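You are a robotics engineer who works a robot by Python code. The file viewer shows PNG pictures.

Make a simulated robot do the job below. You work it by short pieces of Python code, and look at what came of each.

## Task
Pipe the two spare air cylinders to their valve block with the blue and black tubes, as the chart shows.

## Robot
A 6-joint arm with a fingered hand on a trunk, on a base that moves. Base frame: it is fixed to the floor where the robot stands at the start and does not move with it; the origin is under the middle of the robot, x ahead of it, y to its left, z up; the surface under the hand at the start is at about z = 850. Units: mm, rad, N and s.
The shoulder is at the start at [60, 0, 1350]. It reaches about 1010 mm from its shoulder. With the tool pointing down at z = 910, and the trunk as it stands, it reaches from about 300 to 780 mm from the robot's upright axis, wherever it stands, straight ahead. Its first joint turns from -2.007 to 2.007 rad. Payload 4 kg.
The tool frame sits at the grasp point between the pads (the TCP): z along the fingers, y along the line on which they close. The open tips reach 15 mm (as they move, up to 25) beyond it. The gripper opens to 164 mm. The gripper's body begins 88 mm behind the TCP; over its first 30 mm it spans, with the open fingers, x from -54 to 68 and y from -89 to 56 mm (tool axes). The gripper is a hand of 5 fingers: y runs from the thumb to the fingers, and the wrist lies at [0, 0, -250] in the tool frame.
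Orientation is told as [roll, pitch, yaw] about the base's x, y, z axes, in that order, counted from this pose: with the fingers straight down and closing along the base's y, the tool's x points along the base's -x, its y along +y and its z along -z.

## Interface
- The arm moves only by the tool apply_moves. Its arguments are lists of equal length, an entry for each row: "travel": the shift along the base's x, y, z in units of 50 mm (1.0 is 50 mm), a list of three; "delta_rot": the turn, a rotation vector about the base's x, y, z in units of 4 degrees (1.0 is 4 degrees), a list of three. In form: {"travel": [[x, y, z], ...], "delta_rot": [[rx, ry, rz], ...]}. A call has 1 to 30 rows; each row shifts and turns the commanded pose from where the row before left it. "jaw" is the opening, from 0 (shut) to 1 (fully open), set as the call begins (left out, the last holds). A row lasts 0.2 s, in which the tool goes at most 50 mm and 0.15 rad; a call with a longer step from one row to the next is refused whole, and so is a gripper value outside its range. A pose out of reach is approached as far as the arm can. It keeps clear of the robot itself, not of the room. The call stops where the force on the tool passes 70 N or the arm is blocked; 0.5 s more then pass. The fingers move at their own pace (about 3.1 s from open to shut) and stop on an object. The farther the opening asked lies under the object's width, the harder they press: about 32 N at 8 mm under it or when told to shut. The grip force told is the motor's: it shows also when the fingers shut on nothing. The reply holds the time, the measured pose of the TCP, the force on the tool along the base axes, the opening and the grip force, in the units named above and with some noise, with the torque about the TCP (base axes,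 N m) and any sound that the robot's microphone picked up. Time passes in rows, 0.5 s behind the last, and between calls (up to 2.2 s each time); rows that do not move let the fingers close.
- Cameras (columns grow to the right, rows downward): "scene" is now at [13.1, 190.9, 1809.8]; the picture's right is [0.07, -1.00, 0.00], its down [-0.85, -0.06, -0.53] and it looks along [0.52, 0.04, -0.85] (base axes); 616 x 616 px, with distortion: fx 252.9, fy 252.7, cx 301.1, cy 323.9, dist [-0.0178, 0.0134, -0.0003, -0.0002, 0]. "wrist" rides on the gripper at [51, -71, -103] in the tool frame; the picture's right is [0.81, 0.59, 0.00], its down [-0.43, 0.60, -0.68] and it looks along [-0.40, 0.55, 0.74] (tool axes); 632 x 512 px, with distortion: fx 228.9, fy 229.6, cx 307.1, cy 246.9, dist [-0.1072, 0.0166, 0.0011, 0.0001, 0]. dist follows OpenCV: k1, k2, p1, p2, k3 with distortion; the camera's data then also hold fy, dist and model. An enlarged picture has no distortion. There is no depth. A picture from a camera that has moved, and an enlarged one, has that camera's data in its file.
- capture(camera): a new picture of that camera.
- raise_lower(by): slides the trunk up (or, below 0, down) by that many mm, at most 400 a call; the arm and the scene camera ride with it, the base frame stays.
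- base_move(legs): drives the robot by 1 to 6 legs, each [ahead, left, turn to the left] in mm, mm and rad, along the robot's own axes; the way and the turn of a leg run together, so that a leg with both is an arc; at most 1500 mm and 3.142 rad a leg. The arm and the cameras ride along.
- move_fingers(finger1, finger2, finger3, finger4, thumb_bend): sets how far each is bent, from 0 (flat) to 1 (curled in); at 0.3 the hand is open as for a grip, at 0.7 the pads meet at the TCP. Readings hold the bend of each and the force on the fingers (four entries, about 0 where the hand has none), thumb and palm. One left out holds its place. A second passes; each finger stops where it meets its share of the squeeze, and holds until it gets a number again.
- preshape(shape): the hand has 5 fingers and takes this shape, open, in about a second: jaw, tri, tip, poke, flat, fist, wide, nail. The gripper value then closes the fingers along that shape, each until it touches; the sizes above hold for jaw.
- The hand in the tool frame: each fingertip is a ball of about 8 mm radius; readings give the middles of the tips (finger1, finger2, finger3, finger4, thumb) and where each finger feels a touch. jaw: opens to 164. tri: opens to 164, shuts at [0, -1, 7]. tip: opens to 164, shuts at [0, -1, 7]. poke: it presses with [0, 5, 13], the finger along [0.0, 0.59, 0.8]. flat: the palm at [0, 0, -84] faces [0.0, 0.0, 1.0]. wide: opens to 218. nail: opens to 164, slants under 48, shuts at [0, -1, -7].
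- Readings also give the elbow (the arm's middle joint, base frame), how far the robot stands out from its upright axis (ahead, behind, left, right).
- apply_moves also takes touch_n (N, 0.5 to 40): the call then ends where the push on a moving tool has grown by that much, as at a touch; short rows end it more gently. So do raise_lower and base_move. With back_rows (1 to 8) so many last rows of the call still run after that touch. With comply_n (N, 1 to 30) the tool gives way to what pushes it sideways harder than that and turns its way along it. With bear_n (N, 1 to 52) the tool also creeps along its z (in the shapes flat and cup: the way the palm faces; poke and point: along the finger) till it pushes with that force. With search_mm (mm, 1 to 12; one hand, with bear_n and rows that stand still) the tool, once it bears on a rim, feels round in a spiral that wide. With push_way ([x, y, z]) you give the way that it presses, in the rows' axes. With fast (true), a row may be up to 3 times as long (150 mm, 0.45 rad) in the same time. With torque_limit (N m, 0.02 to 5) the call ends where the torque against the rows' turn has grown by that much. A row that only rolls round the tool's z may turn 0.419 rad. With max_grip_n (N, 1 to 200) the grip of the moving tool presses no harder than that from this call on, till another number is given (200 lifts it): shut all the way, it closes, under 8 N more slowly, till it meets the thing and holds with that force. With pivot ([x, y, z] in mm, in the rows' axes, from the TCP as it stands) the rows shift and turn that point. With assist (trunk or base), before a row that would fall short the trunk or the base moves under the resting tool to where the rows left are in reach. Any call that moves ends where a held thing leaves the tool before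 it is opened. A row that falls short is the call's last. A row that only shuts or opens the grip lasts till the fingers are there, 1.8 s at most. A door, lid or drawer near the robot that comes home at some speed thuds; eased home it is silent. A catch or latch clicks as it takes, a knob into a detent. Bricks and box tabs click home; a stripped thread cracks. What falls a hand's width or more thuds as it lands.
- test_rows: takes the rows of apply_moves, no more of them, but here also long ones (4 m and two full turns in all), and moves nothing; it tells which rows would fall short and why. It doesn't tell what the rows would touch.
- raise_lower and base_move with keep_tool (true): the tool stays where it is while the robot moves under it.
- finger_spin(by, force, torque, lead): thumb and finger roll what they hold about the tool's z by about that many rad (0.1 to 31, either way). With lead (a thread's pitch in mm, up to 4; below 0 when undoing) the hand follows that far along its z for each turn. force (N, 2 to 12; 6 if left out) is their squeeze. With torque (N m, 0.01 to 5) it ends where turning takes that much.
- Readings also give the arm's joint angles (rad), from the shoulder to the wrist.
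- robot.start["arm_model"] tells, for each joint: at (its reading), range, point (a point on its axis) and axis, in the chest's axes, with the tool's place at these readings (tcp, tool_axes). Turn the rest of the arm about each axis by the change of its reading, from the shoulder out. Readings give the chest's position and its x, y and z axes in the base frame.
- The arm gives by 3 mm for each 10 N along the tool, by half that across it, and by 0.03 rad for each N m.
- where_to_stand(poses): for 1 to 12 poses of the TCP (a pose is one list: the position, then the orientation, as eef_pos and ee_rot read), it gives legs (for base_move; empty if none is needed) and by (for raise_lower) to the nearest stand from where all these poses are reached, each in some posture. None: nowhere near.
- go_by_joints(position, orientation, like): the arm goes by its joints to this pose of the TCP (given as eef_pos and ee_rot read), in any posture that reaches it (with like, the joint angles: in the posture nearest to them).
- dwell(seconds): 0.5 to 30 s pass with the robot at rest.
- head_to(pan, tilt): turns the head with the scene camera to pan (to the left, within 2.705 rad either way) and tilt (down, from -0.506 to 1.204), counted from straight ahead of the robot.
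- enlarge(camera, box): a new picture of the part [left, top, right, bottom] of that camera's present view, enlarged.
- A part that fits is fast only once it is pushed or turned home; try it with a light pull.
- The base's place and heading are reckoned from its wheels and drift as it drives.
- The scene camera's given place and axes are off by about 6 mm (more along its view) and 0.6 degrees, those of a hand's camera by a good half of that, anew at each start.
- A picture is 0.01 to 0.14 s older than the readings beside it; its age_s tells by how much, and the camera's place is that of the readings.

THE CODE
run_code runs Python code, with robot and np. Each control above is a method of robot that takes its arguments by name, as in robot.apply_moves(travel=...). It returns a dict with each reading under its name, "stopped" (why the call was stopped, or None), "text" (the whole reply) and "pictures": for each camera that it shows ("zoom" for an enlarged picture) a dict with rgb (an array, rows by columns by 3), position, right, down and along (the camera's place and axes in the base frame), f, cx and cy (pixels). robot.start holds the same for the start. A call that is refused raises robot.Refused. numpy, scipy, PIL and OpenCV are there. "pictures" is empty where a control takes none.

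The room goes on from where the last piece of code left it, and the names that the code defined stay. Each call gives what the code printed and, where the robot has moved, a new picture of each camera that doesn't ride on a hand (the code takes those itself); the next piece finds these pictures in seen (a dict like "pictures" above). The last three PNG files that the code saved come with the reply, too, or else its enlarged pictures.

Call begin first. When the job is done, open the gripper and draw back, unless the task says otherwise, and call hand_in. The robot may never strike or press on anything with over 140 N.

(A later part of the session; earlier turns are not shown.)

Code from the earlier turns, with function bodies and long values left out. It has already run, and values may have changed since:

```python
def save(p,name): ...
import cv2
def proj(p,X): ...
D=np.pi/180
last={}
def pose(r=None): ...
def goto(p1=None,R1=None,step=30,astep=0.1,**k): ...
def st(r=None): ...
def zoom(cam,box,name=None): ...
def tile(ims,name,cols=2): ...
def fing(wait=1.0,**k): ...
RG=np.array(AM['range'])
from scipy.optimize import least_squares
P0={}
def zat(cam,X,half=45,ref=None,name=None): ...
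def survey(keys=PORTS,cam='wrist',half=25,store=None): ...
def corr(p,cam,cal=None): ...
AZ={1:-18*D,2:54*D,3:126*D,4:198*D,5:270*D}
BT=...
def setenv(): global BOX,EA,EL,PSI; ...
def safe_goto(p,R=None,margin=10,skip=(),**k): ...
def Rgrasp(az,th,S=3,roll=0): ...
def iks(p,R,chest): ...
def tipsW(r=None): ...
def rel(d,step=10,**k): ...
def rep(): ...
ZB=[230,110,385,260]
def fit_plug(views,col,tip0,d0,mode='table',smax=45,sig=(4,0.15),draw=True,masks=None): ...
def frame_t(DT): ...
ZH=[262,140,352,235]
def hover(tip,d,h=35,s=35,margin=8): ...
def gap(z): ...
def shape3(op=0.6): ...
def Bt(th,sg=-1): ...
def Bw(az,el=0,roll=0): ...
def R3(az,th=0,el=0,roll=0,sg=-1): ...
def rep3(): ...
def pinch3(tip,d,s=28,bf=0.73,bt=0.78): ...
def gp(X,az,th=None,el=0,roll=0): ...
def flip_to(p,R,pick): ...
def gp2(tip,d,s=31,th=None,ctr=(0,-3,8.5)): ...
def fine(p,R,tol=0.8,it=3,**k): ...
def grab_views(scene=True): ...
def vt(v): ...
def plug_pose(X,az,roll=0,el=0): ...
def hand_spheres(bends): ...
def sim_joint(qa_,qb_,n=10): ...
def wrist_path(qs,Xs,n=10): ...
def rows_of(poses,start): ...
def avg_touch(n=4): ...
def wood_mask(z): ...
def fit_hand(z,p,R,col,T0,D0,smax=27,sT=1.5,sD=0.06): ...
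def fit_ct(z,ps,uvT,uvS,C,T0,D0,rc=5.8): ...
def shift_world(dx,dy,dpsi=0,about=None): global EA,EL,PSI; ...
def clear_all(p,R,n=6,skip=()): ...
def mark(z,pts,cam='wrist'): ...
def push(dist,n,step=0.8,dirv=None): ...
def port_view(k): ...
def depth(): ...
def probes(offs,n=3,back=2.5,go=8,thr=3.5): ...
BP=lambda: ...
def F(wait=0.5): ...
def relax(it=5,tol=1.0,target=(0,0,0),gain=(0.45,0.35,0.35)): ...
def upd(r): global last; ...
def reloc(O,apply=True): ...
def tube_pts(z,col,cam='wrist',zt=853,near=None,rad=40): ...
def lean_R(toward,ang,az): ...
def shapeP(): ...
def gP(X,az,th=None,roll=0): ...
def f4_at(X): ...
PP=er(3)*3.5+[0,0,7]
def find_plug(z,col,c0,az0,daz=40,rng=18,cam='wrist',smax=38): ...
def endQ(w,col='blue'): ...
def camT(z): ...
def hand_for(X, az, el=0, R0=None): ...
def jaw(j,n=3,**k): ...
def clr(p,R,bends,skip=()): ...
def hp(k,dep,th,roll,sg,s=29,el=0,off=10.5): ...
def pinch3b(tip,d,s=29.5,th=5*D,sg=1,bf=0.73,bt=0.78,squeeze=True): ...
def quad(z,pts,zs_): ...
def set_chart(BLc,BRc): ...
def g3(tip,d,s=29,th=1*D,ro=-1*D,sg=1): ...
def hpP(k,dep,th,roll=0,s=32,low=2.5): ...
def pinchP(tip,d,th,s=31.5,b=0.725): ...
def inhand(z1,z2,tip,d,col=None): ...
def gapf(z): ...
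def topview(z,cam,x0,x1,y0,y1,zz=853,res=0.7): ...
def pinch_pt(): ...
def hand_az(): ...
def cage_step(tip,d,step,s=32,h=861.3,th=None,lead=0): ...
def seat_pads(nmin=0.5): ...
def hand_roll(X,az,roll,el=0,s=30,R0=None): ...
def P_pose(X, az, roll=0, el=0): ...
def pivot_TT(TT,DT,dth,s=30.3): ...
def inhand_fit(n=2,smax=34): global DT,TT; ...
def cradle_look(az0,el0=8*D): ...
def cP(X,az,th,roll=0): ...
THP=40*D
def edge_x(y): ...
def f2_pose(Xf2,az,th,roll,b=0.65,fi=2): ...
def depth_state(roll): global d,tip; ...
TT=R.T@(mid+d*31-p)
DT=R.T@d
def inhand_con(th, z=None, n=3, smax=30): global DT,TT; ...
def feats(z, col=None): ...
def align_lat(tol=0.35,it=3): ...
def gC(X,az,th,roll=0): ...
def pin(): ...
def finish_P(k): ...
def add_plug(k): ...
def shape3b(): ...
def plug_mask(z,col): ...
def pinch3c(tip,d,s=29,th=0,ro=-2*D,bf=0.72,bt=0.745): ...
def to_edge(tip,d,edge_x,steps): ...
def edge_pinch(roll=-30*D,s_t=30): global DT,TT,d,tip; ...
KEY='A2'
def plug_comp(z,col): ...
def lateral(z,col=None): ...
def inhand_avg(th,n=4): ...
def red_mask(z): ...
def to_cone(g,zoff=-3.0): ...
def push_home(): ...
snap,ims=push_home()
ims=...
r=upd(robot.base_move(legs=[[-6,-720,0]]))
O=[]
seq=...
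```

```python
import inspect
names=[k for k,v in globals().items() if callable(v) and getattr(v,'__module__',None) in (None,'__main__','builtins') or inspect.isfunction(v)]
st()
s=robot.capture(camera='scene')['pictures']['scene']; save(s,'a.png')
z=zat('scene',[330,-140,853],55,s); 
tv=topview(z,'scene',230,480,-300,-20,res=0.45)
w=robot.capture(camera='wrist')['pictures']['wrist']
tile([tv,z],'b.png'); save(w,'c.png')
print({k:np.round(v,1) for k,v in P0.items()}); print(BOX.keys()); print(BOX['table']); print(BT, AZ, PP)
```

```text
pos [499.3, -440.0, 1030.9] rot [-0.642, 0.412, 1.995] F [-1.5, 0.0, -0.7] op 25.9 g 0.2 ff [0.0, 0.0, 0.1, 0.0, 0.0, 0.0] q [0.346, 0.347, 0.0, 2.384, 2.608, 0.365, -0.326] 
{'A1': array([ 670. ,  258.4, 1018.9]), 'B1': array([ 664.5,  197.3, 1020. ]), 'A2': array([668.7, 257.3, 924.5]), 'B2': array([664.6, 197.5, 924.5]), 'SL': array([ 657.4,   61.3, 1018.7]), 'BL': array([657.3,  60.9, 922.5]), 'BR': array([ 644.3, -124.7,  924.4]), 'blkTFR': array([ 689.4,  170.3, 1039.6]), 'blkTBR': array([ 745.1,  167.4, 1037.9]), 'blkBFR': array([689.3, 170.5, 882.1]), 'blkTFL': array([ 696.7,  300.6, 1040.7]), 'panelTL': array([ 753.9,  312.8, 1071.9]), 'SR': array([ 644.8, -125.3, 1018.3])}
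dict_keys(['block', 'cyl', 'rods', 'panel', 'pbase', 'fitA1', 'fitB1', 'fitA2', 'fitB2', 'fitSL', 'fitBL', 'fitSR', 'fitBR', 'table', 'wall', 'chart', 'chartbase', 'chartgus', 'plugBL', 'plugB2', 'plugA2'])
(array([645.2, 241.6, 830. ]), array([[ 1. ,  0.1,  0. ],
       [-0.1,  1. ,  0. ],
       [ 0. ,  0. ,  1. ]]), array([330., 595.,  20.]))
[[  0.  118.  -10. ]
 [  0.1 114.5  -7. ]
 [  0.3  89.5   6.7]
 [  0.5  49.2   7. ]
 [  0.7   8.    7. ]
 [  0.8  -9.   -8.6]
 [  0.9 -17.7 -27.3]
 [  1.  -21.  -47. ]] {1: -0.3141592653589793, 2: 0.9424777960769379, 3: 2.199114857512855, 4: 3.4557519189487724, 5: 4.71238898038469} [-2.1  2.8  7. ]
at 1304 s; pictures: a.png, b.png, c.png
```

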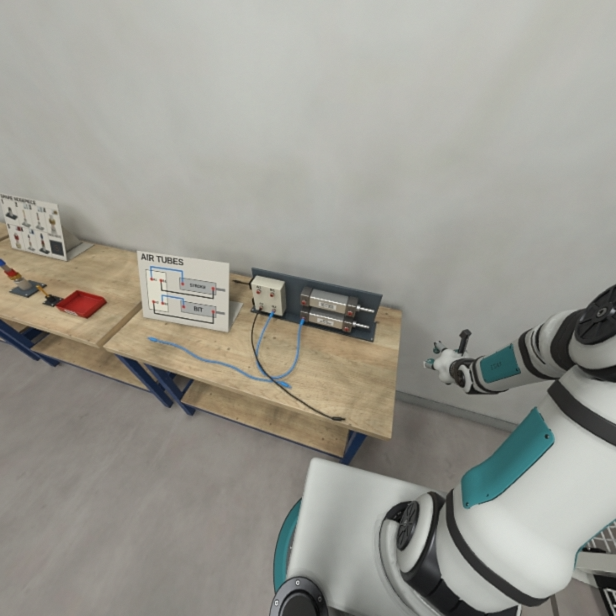

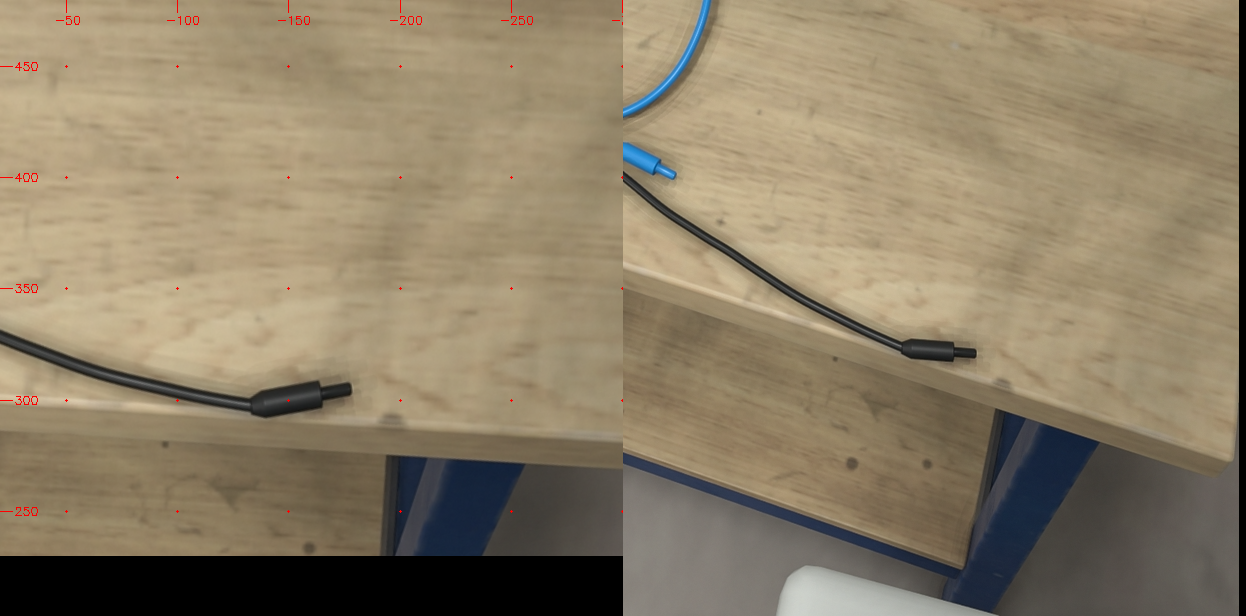

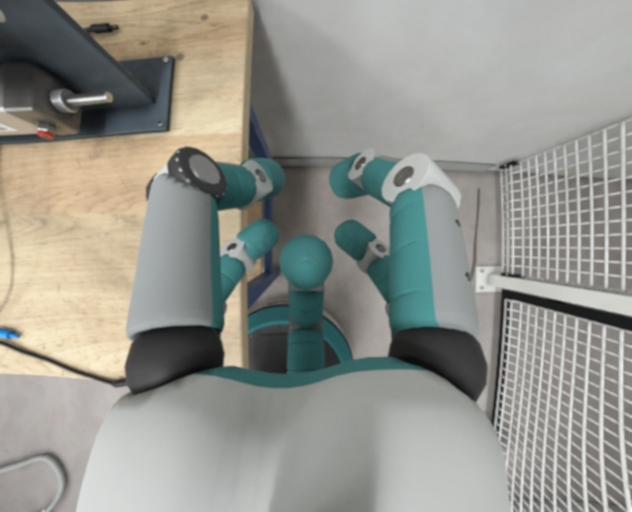

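```python
KEY='BR'; COL='black'
t,dd,im=find_plug(z,COL,[301,-151,856],-80*D,daz=15,rng=9,cam='scene'); tip,d=t,dd
ch=(np.array(last['chest position']),np.array(last['chest axes']).T); print(ch, last.get('base'))
print([k for k in last.keys()])
for dz in (0,-100):
    c2=(ch[0]+[0,0,dz],ch[1])
    for nm,(p,R) in dict(hover=gP([300,-150,960],-85*D,THP),edge=f2_pose([305,-146,862.3],-88*D,THP,30*D,fi=4),cone=gC(P0['BR']-EA*36,PSI,43*D),first=gP(P0['BR']-EA*40,PSI,33*D)).items():
        print(dz,nm,np.round(iks(p,R,c2),2).tolist())
tile(im,'a.png',1)
```

```text
search score 0.33 plug tip [ 304.1 -177.6  856. ] az -79.8 el 0.0 med res 0.13 n 59
(array([ -64.6, -312.1, 1250.8]), array([[ 1., -0.,  0.],
       [ 0.,  1.,  0.],
       [-0., -0.,  1.]])) None
['stopped', 'text', 'clock', 'eef_pos', 'ee_rot', 'contact_force', 'wrist_torque', 'opening', 'finger_force', 'shape', 'bend', 'finger forces', 'fingertips', 'joint angles', 'elbow', 'trunk travel left (down, up)', 'robot x, y, heading', 'stands out', 'chest position', 'chest axes', 'head pan, tilt', 'pictures']
0 hover [[-0.83, 0.63, 2.1, -0.59, 1.02, -0.98], [-0.83, 0.63, 2.1, 2.56, -1.02, 2.16]]
0 edge [[-1.03, 0.94, 2.13, -1.05, 0.88, 0.02]]
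0 cone [[-0.42, 0.81, 1.9, -2.21, 0.42, -1.13], [-0.42, 0.81, 1.9, 0.93, -0.42, 2.01]]
0 first [[-0.39, 0.79, 1.83, -1.57, 0.25, -1.8], [-0.39, 0.79, 1.83, 1.57, -0.25, 1.34]]
-100 hover [[-0.83, 0.38, 2.13, -0.53, 1.2, -1.11], [-0.83, 0.38, 2.13, 2.61, -1.2, 2.04]]
-100 edge [[-1.03, 0.64, 2.27, -0.95, 0.97, -0.15], [-1.03, 0.64, 2.27, 2.2, -0.97, 2.99]]
-100 cone [[-0.42, 0.58, 1.97, -1.82, 0.34, -1.55], [-0.42, 0.58, 1.97, 1.32, -0.34, 1.59]]
-100 first [[-0.39, 0.57, 1.87, -0.97, 0.3, -2.41], [-0.39, 0.57, 1.87, 2.17, -0.3, 0.73]]
at 1304 s; pictures: a.png
```

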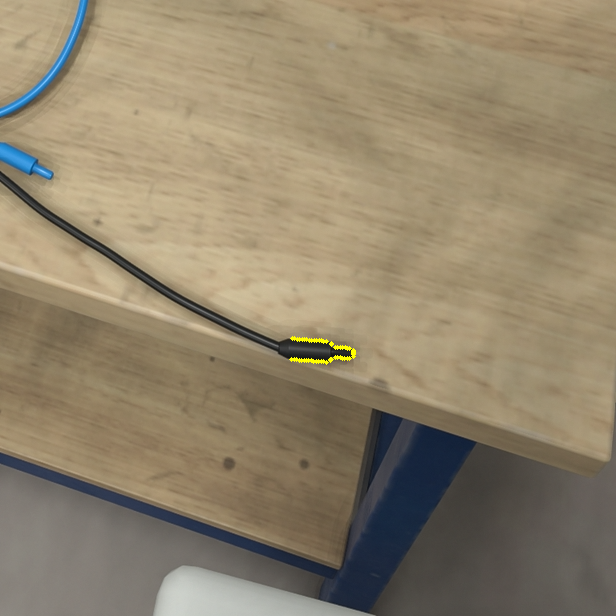

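```python
p,R=gP([380,-380,1060],-85*D,THP)
try:
    flip_to(p,R,lambda q:q[3]<0 and q[4]>0)
    upd(robot.raise_lower(by=-100,keep_tool=True)); st()
except robot.Refused as e: print('refused',e)
save(robot.capture(camera='scene')['pictures']['scene'],'a.png')
```

```text
[[-0.24, 0.28, 2.3, -0.91, 0.94, -1.34]]
pos [379.4, -380.2, 1068.2] rot [-0.598, 0.39, 0.59] F [0.5, 0.1, 0.5] op 25.9 g 0.0 ff [0.1, 0.1, 0.0, 0.0, 0.0, 0.0] q [-0.237, 0.278, 0.0, 2.299, -0.904, 0.939, -1.344] 
pos [380.3, -378.3, 1067.9] rot [-0.598, 0.388, 0.591] F [-0.3, 0.5, -0.1] op 25.9 g 0.1 ff [0.0, 0.1, 0.1, 0.0, 0.1, 0.0] q [-0.239, 0.051, 0.0, 2.251, -0.78, 1.122, -1.581]
at 1314 s; pictures: scene, a.png
```

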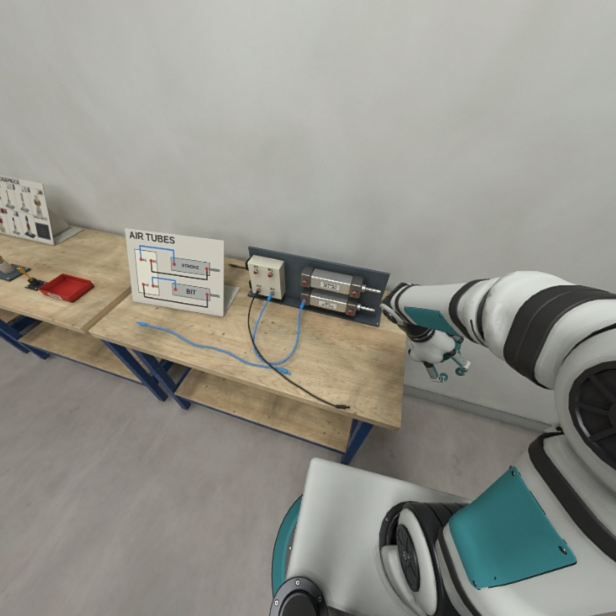

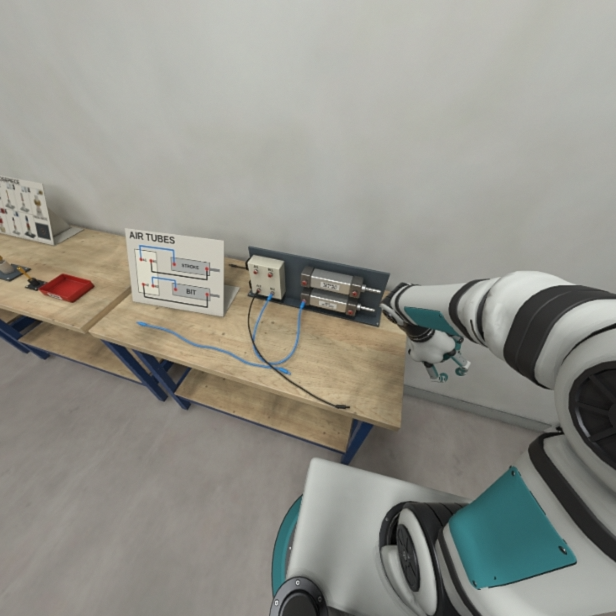

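```python
p,R=gP(P0['BR']-EA*110+[0,0,25],PSI,33*D)
pm,Rm=gP([470,-230,1000],-45*D,36*D)
safe_goto(pm,Rm); safe_goto(p,R); st()
O=[]; print(survey(keys=['BR','SR'],store=O))
p,R=gP(P0['BR']-EA*70+EL*25+[0,0,5],PSI,33*D); safe_goto(p,R); print(survey(keys=['BR','SR'],store=O))
p,R=gP(P0['BR']-EA*70-EL*25+[0,0,5],PSI,33*D); safe_goto(p,R); print(survey(keys=['BR','SR'],store=O))
p,R=gP(P0['BR']-EA*50+[0,0,0],PSI,33*D); safe_goto(p,R); print(survey(keys=['BR','SR'],store=O)); st()
reloc(O,apply=False)
for k in ('BR','SR'):
    oo=[o for o in O if o['k']==k]
    if len(oo)>1:
        s=least_squares(lambda X:np.concatenate([proj(corr(o['p'],'wrist'),X)-o['uv'] for o in oo]),P0[k]); print(k,BP()@(s.x-P0[k]),s.fun)
w=robot.capture(camera='wrist')['pictures']['wrist']; tile([w,zoom('wrist',ZH)],'a.png')
```

```text
pos [533.0, -117.2, 956.0] rot [-0.479, 0.324, 2.042] F [0.7, 0.6, 0.8] op 25.9 g 0.2 ff [0.0, 0.0, 0.0, 0.0, 0.0, 0.0] q [-0.463, 0.394, 0.0, 2.086, -1.082, 0.325, -2.238] 
['BR']
['BR']
['BR']
[]
pos [593.1, -120.8, 930.0] rot [-0.483, 0.328, 2.048] F [1.0, -1.1, 0.3] op 25.9 g 0.0 ff [0.0, 0.0, 0.0, 0.0, 0.0, 0.1] q [-0.401, 0.553, 0.0, 1.906, -1.028, 0.298, -2.351] 
reloc [ 0.6 -1.2  0.  -0. ] res [ 0.6  0.2 -0.  -0.5 -0.6  0.4]
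BR [ 1.  -1.2 -0.7] [ 7.9  3.6 -1.5 -7.4 -5.1  4.2]
at 1320 s; pictures: scene, a.png
```

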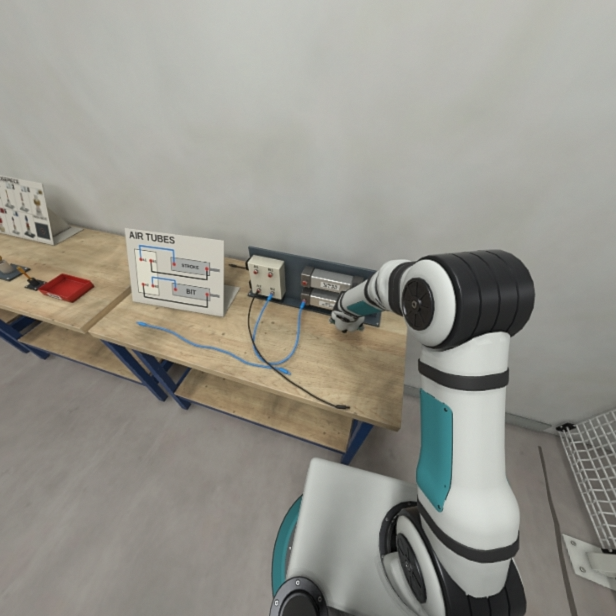

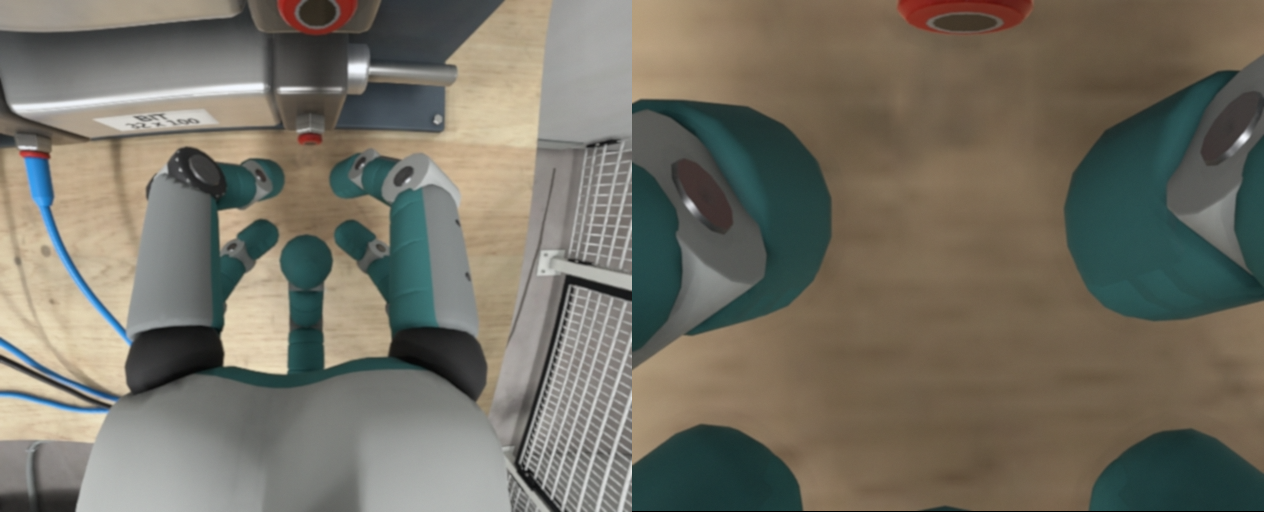

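```python
reloc(O)
p,R=gP(P0['BR']-EA*120+[0,0,30],PSI,33*D); safe_goto(p,R)
p,R=gP([400,-140,960],-45*D,38*D); safe_goto(p,R)
p,R=gP([300,-146,915],-87*D,THP); safe_goto(p,R); st()
w=robot.capture(camera='wrist')['pictures']['wrist']
z=zoom('wrist',ZB); tip,d,im=find_plug(z,COL,[301,-151,856],-80*D,daz=15,rng=12)
tv=topview(w,'wrist',240,360,-260,-100,zz=850,res=0.3)
tile([w,im[0],tv],'a.png'); print(ZB,ZH)
```

```text
reloc [ 0.6 -1.2  0.  -0. ] res [ 0.6  0.2 -0.  -0.5 -0.6  0.4]
pos [301.2, -145.1, 921.3] rot [-0.598, 0.389, 0.554] F [-0.4, -0.1, 0.0] op 25.9 g 0.1 ff [0.0, 0.0, 0.0, 0.0, 0.0, 0.1] q [-0.822, 0.497, 0.0, 2.11, -0.529, 1.126, -1.037] 
search score 0.27 plug tip [ 305.7 -179.2  856. ] az -80.3 el 0.0 med res 0.12 n 54
[230, 110, 385, 260] [262, 140, 352, 235]
at 1326 s; pictures: scene, a.png
```

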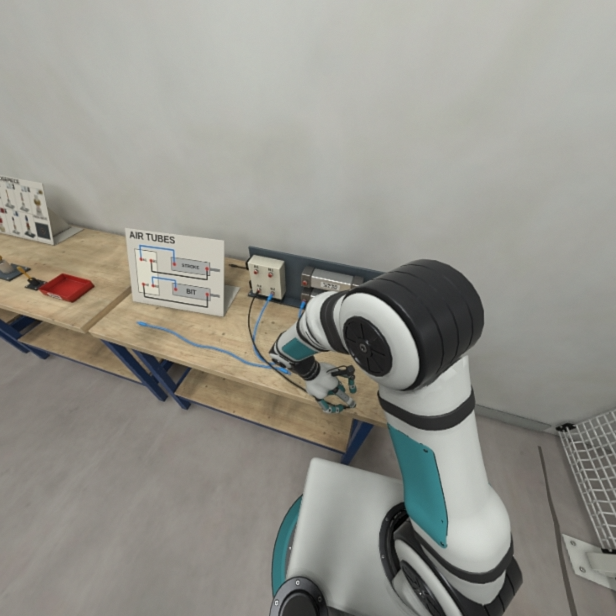

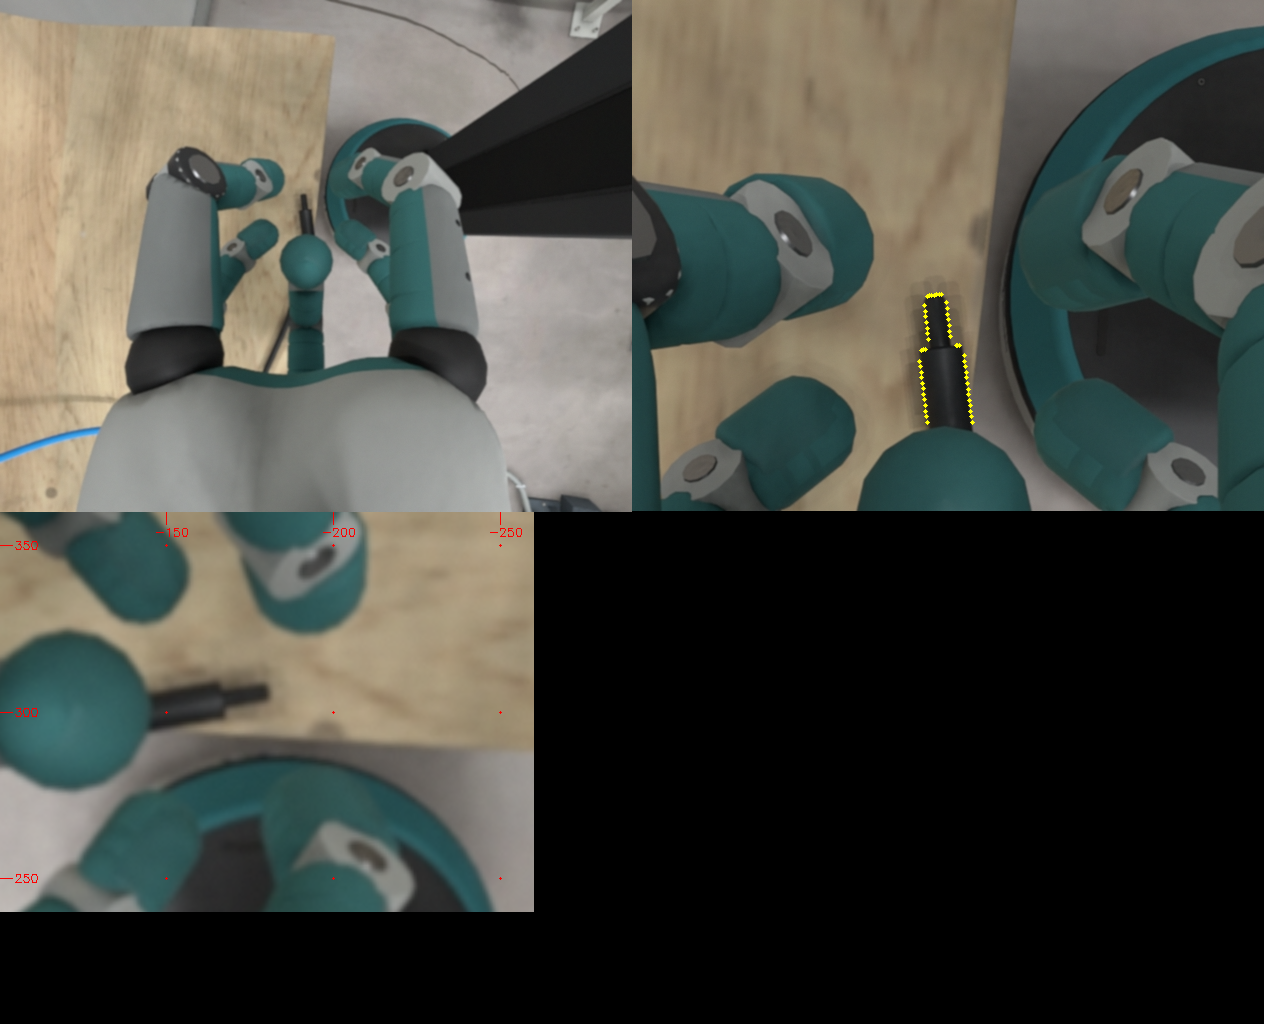

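```python
def edge_x(y): return 293.1+0.047*(y+160)
def to_edgeR(tip,d,steps,s_=31.5):
    ims=[]
    for tx,ro in steps:
        az=np.arctan2(d[1],d[0]); Xa=tip-d*s_; hz=np.clip(az,-97*D,-84*D)
        Xf=np.array([min(edge_x(Xa[1])+tx,Xa[0]+3)+12.6,Xa[1]+12.6*np.sin(hz+90*D),862.3]); p1,R1=f2_pose(Xf,hz,THP,ro*D,fi=4)
        if pose()[0][2]-p1[2]>12: goto(p1+[0,0,10],R1,step=8)
        goto(p1,R1,step=2.5,astep=0.06)
        z=zoom('wrist',ZB); tip,d,im=find_plug(z,COL,[Xf[0]-12.6,Xa[1]-s_+27,856],az,daz=15,rng=9); ims.append(cv2.resize(im[0],None,fx=0.7,fy=0.7))
        print('   from edge %.1f'%((tip-d*31)[0]-edge_x((tip-d*31)[1])),'pads',tipsW()[1],tipsW()[3],last['finger forces'])
        if abs(np.arctan2(d[1],d[0])/D+90)>18: break
    return tip,d,ims
fing(finger2=0.65,finger4=0.65,finger1=0.578,thumb_bend=0.578,wait=0.5); print(last['bend'])
tip,d,ims=to_edgeR(tip,d,[(10,12),(7,22),(4.5,30)])
print(tipsW())
tile(ims+[zoom('wrist',ZH)],'a.png')
```

```text
{'finger2': 0.65, 'finger4': 0.65, 'finger1': 0.578, 'thumb_bend': 0.578} -> [0.57, 0.65, 1.0, 0.65, 0.57] [[32.0, -10.9, 7.4], [11.0, 15.2, 6.9], [12.1, -17.1, -46.3], [-16.0, -5.8, 5.6], [0.1, -35.1, 6.2]] [0.0, 0.0, 0.1, 0.0, 0.0, 0.0] 25.9 
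[0.57, 0.65, 1.0, 0.65, 0.57]
search score 0.53 plug tip [ 304.7 -179.9  856. ] az -80.3 el 0.0 med res 0.12 n 50
   from edge 5.9 pads [ 281.4 -152.5  855.9] [ 314.3 -149.   864.6] [0.0, 0.0, 0.0, 0.1, 0.0, 0.0]
search score 0.48 plug tip [ 305.1 -178.2  856. ] az -78.5 el -0.0 med res 0.14 n 49
   from edge 5.3 pads [ 280.4 -149.5  847.2] [ 311.3 -146.5  861.5] [0.0, 0.1, 0.0, 0.1, 0.0, 0.0]
search score 0.39 plug tip [ 304.9 -178.8  856. ] az -79.2 el 0.0 med res 0.11 n 49
   from edge 5.4 pads [ 280.9 -149.3  846.4] [ 309.4 -146.3  865.1] [0.0, 0.1, 0.1, 0.0, 0.1, 0.1]
[[ 271.7 -176.4  863.8]
 [ 280.9 -149.3  846.4]
 [ 265.9 -137.1  905.6]
 [ 309.4 -146.3  865.1]
 [ 305.3 -172.7  885.3]]
at 1333 s; pictures: scene, a.png
```

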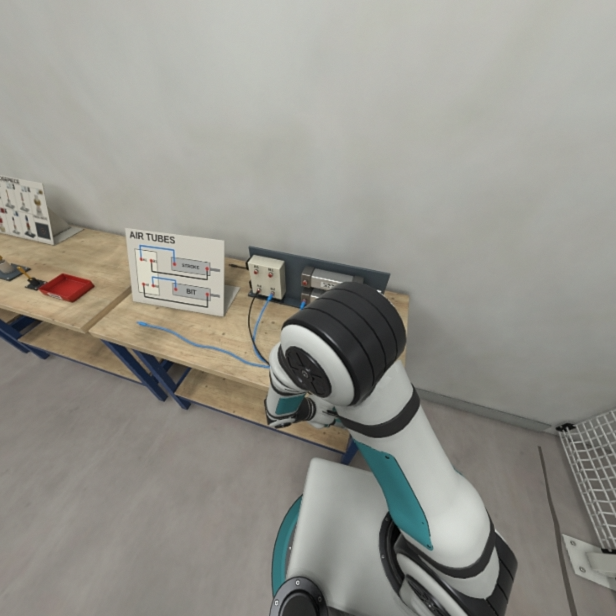

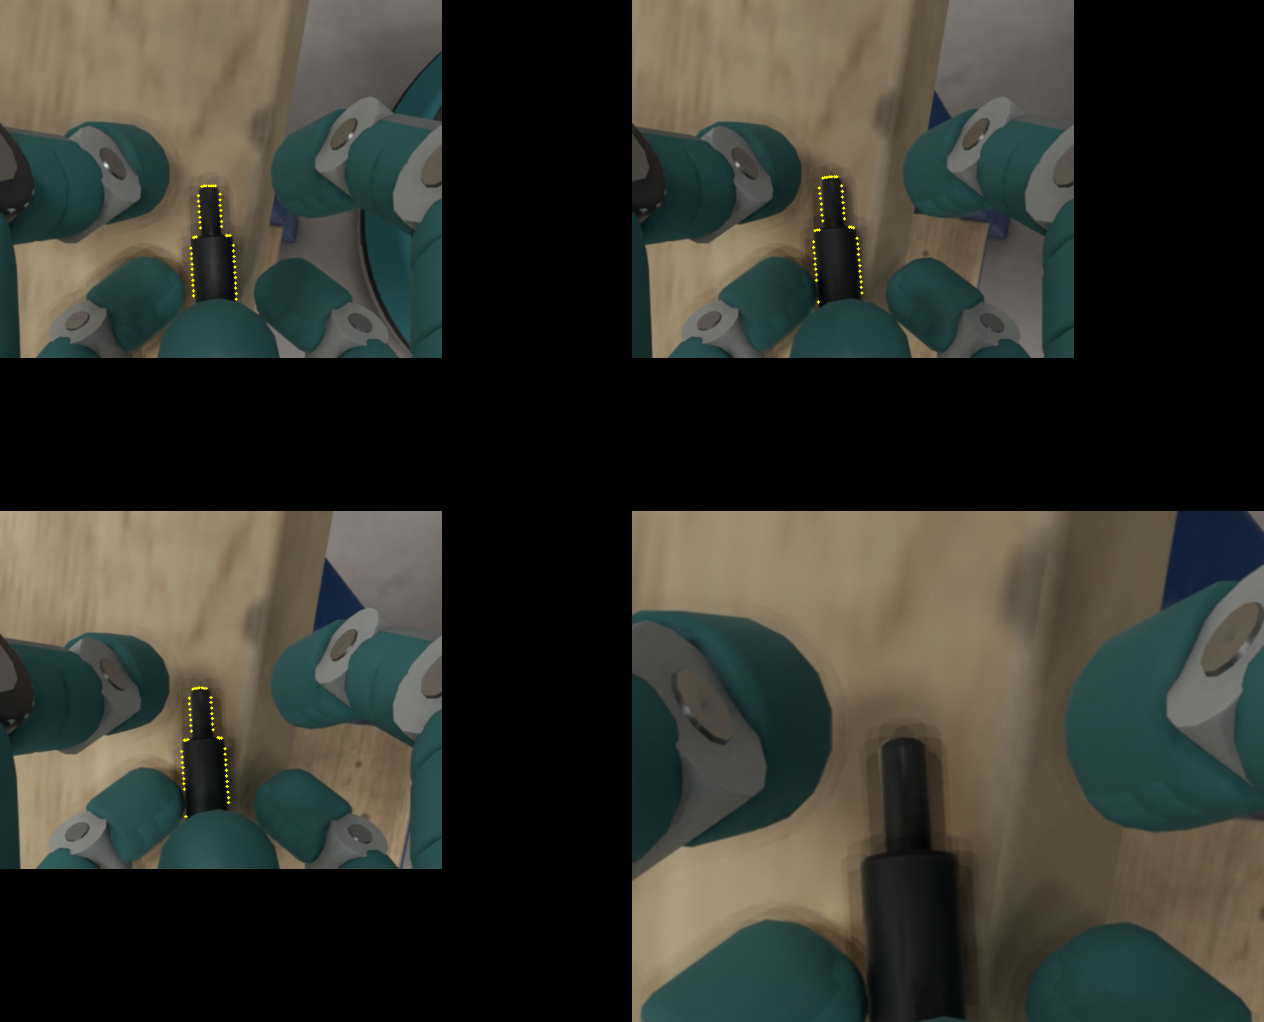

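```python
rel([0.6,0.5,-2.6],1.5); 
z=zoom('wrist',ZH); tip,d,im=fit_plug([(z,'wrist')],COL,tip,d,smax=32); print('edge %.1f'%((tip-d*31)[0]-edge_x((tip-d*31)[1])),tipsW()[[1,3]],last['finger forces'])
ims=[im[0]]
s_,dp,upv,im=depth_state(30*D); ims.append(im)
tile(ims,'a.png')
```

```text
plug tip [ 303.3 -177.1  856. ] az -80.7 el -0.0 med res 0.13 n 48
edge 4.5 [[ 278.8 -147.6  842.8]
 [ 309.3 -144.1  860.9]] [0.0, 0.0, 0.1, 0.3, 0.0, 0.0]
plug tip [ 302.  -176.6  856. ] az -80.2 el 0.0 med res 0.11 n 49
   s 31.7 depth -2.3 side -4.3 pads [278.79043079313226, -147.55622529001405, 842.8230409000718] [0.57, 0.65, 1.0, 0.64, 0.57]
at 1334 s; pictures: scene, a.png
```

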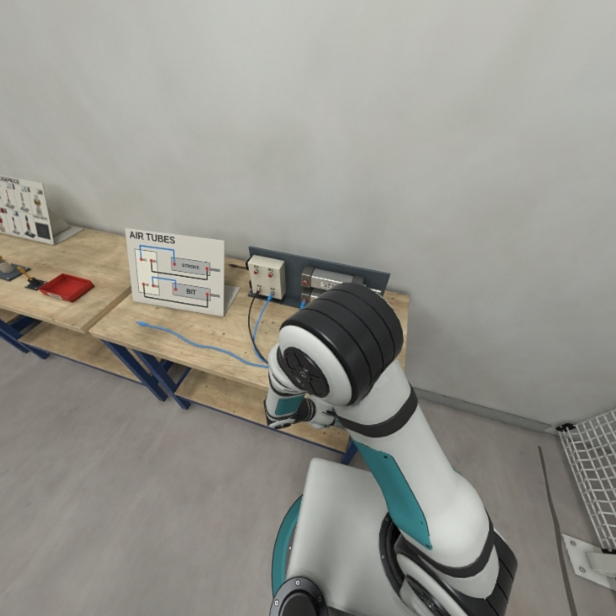

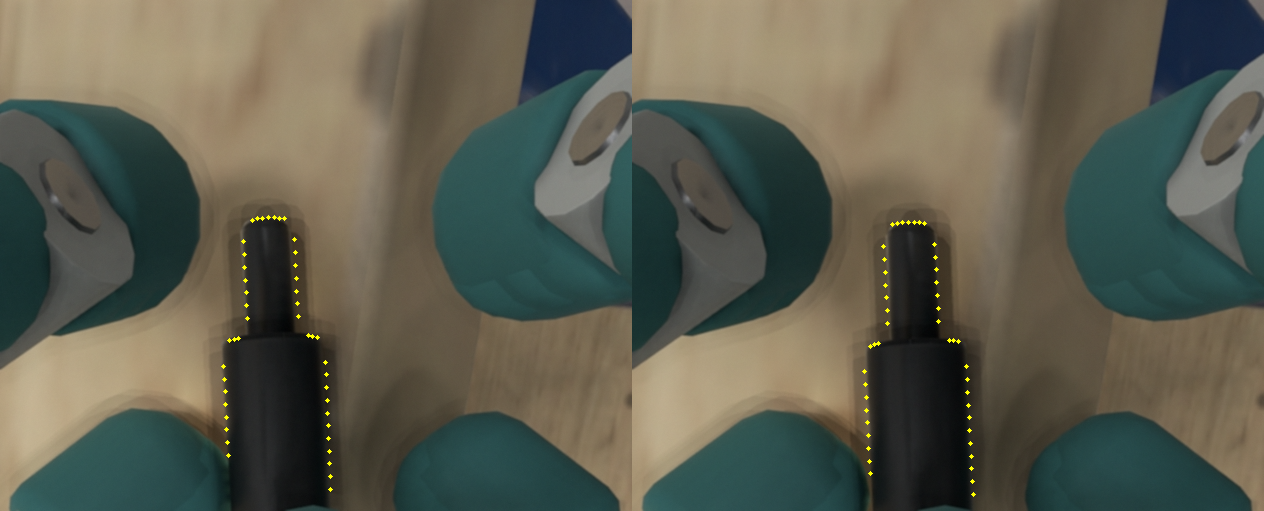

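```python
def edge_pinch(roll=-30*D,s_t=30,dt=-1.3):
    global tip,d,TT,DT
    upd(robot.move_fingers(finger2=0.662,finger4=0.672) if roll<0 else robot.move_fingers(finger2=0.672,finger4=0.662)); ims=[]
    for i in range(3):
        s_,dp,upv,im=depth_state(roll)
        mv=-upv*np.clip(dp-dt,-2,2)+d*np.clip(s_-s_t,-3,3)
        if abs(dp-dt)<0.7 and abs(s_-s_t)<1.6 or i==2: break
        rel(mv,1)
    ims.append(im)
    if abs(dp-dt)>1.5: print('not squeezed'); return ims
    upd(robot.move_fingers(finger2=0.755,finger4=0.755)); rep(); z1=zoom('wrist',ZH); print(gapf(z1))
    rel(upv*14,3); rep(); z2=zoom('wrist',ZH); print(gapf(z2))
    return ims+[z1,z2]
ims=edge_pinch(30*D)
if len(ims)>1: ims.append(inhand_con(38.5*D,ims[-1])); print(feats(ims[2]))
tile(ims,'a.png')
```

```text
plug tip [ 300.  -176.8  856. ] az -80.9 el -0.0 med res 0.15 n 48
   s 31.4 depth -2.5 side -1.4 pads [282.8659112959611, -147.1807798676604, 845.7852040153348] [0.57, 0.67, 1.0, 0.66, 0.57]
plug tip [ 301.3 -178.1  856. ] az -80.8 el -0.0 med res 0.14 n 48
   s 31.3 depth -1.4 side -1.1 pads [283.842764951485, -148.69584557121382, 846.8972621034759] [0.57, 0.67, 1.0, 0.66, 0.57]
 tcp z 860.7 F [-0.21, 0.11, -0.04] bend [0.57, 0.71, 1.0, 0.67, 0.57] ff [0.0, 8.4, 0.0, 7.9, 0.0, 0.1] P [ 284.9 -151.6  853.1] [ 306.5 -148.8  860.8] d 23.1 [None, array([ 290.6, -150.8,  855.5]), None, array([ 301. , -149.9,  859.7]), None]
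78.0
 tcp z 873.4 F None bend [0.57, 0.71, 1.0, 0.67, 0.57] ff [0.0, 8.2, 0.1, 7.7, 0.0, 0.1] P [ 278.5 -153.4  865.7] [ 300.4 -151.3  873.4] d 23.3 [None, array([ 284.4, -153.1,  868.9]), None, array([ 294.6, -151. ,  873.8]), None]
78.9
in hand: s 30.3 side -0.2 yaw -0.4 mid [-3.  -1.5  5.2] res 1.03 px
[207.5 335.2 292.  290.5 101.9]
at 1338 s; pictures: scene, a.png
```

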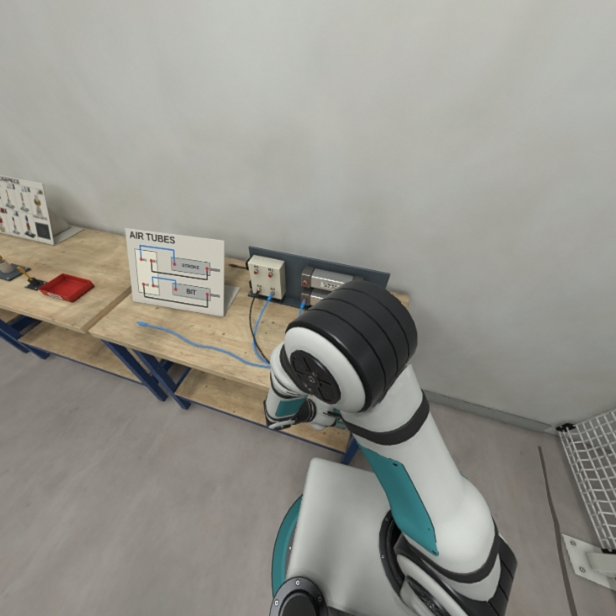

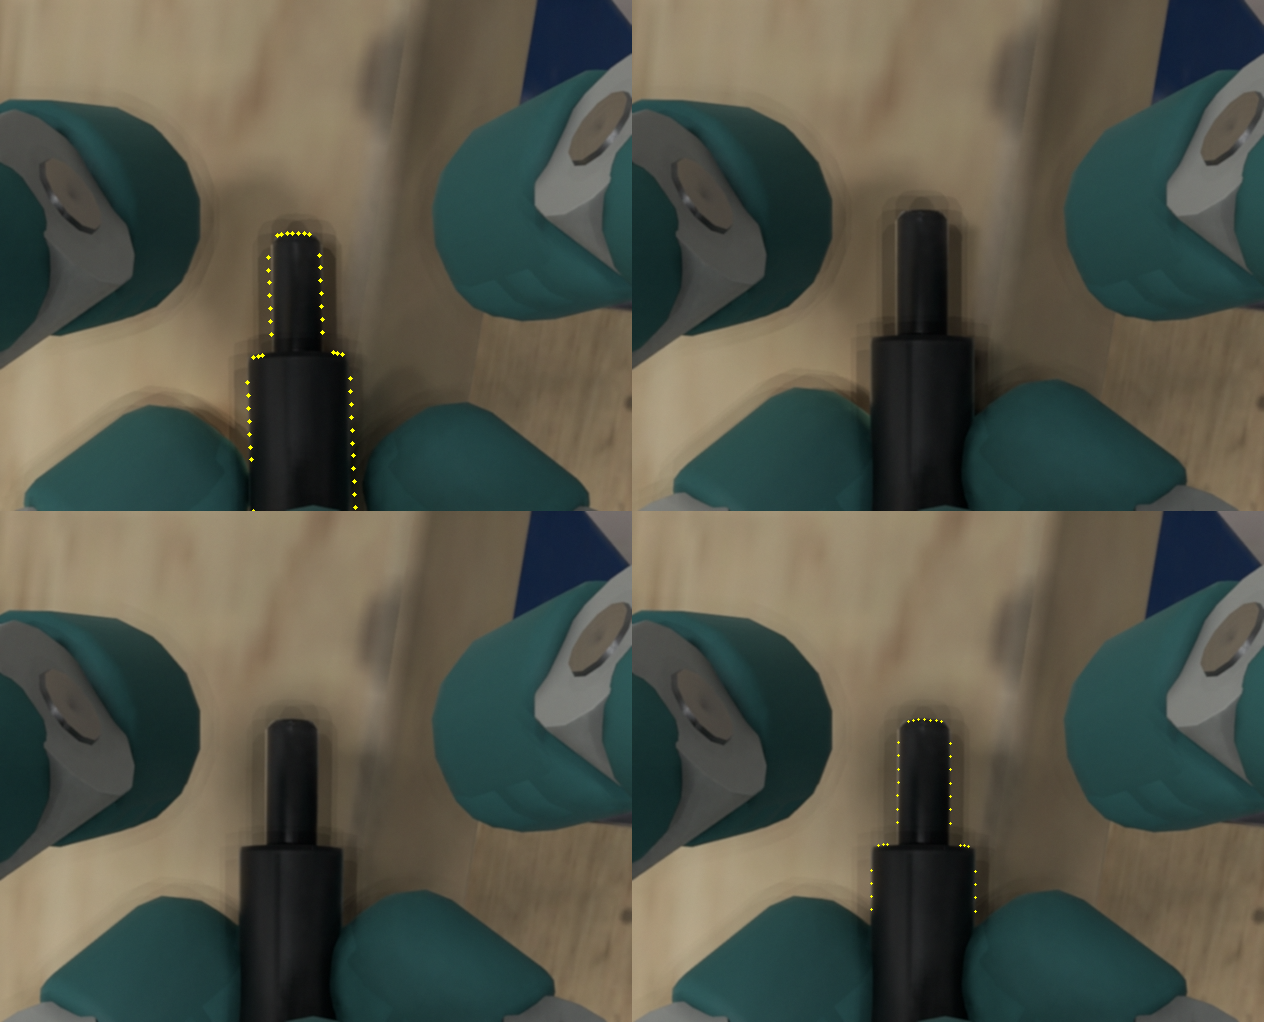

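```python
ims=[]
def carry(X,az,roll,el=0,**k):
    r=safe_goto(*P_pose(X,az,roll,el),**k); z=zoom('wrist',ZH); ims.append(cv2.resize(z['rgb'],None,fx=0.7,fy=0.7))
    try: ft=feats(z)
    except Exception as e: ft=None
    print('gap',gapf(z),'feats',ft,'ff',last['finger forces'],'q',np.round(last['joint angles'],2),'t',last['clock'])
    return r is not None and min(last['finger forces'][1],last['finger forces'][3])>3
p,R=pose(); print(p+R@TT, R@DT)
ok=carry([330,-195,895],-72*D,22*D,margin=5,skip=('table',))
ok=ok and carry([470,-190,915],-38*D,8*D)
ok=ok and carry(P0['BR']-EA*25,PSI,0,margin=5)
tile(ims,'a.png',3)
```

```text
[ 292.  -182.2  871.9] [ 0.1 -1.   0. ]
gap 77.8 feats [207.8 335.2 291.5 290.5 101.8] ff [0.1, 8.1, 0.1, 7.7, 0.1, 0.0] q [-0.9  0.4  0.   2.4 -1.1  0.8 -0.5] t 1339.0
gap 79.0 feats [208.1 335.3 292.  290.  101. ] ff [0.0, 8.0, 0.0, 7.7, 0.0, 0.0] q [-0.6  0.4  0.   2.3 -1.5  0.6 -1.1] t 1340.8
gap 77.8 feats [208.3 335.4 291.  290.   99.8] ff [0.1, 7.9, 0.0, 7.7, 0.0, 0.0] q [-0.4  0.5  0.   2.  -1.5  0.3 -1.8] t 1342.9
at 1343 s; pictures: scene, a.png
```

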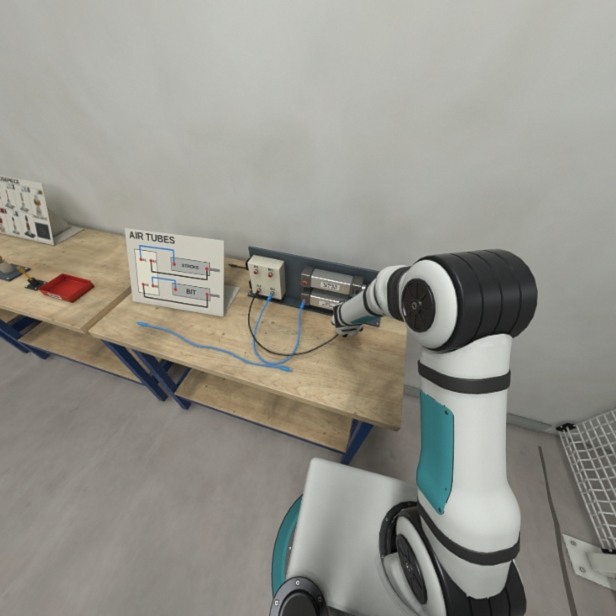

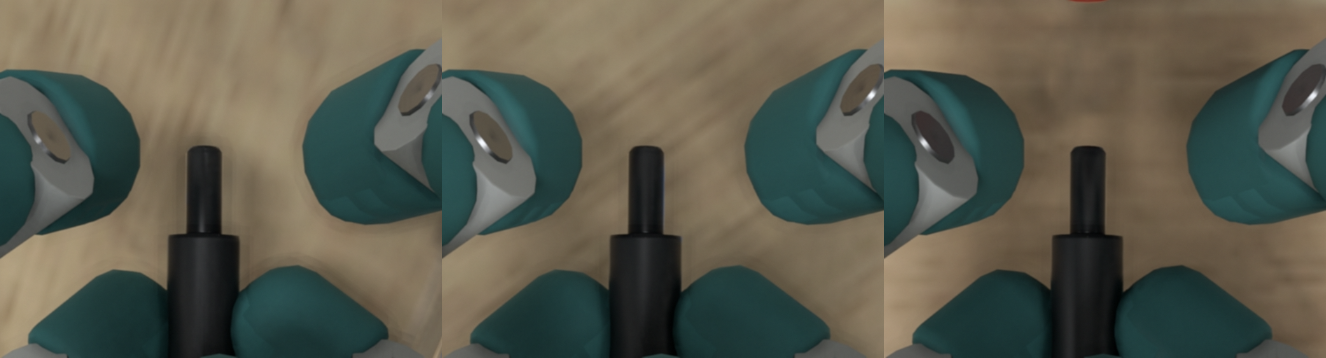

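```python
im=inhand_avg(38*D)
p1,R1=P_pose(P0[KEY]-EA*4+[0,0,-0.2],PSI); print(clr(p1,R1,last['bend']))
fine(p1,R1,tol=0.5)
z=align_lat(); p,R=pose(); print(BP()@(p+R@TT-P0[KEY]),feats(z),gapf(z))
tile([im,z],'a.png')
```

```text
in hand: s 30.2 side 0.2 yaw -0.4 mid [-3.  -1.1  5.7] res 1.44 px
(7.6, 'fitBR', 'f5.2')
collar u 276.4 v 127.5 w 128 | tip u 291.4 v 209 slope 0.6 sleeve w 99.0  shoulder to face 22.1 mm
  right by -1.92
collar u 292.3 v 127.0 w 128 | tip u 291.1 v 209 slope 0.5 sleeve w 99.0  shoulder to face 22.1 mm
  right by 0.06
[-4.8 -0.3 -1.3] [208.  335.2 291.  289.5  99.1] 76.8
at 1347 s; pictures: scene, a.png
```

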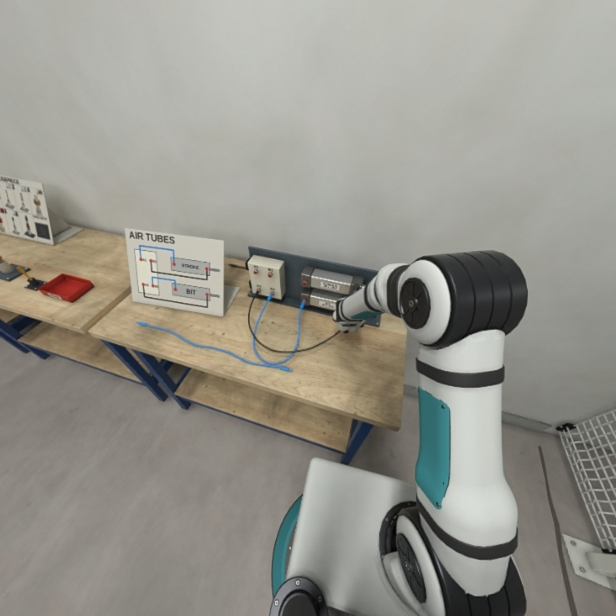

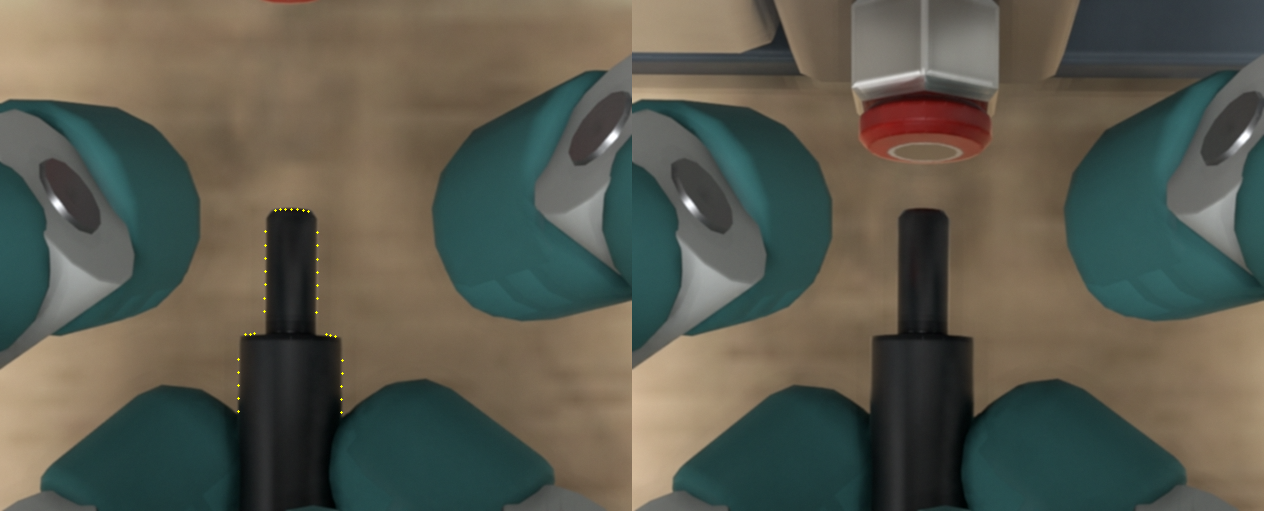

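```python
rel(EA*4.5+[0,0,1.0],2); z=align_lat(); p,R=pose(); print(BP()@(p+R@TT-P0[KEY]))
r=push(9,3.0,0.7); z2=zoom('wrist',ZH); lateral(z2); print(F(),feats(z2),gapf(z2))
tile([z,z2],'a.png')
```

```text
collar u 300.2 v 175.0 w 126 | tip u 291.3 v 210 slope 0.5 sleeve w 99.0  shoulder to face 16.3 mm
  right by 1.04
collar u 285.9 v 169.5 w 127 | tip u 291.3 v 210 slope 0.5 sleeve w 99.0  shoulder to face 17.0 mm
  right by -0.70
collar u 291.1 v 169.5 w 126 | tip u 291.2 v 210 slope 0.5 sleeve w 99.0  shoulder to face 17.0 mm
  right by -0.06
[-0.5 -0.5  0.1]
push: tip [ 3.1  0.5 -0.1] F [-2.6 -0.4  0.3] ff [0.0, 8.7, 0.0, 8.3, 0.0, 0.0] stopped in row 9: the force on the tool  []
collar u 293.9 v 203.7 w 126 | tip u 288.9 v 223 slope -0.1 sleeve w 99.0  shoulder to face 13.9 mm
[-2.1  0.2 -0.3] [212.2 344.4 288.5 288.5  99.7] 76.7
at 1351 s; pictures: scene, a.png
```

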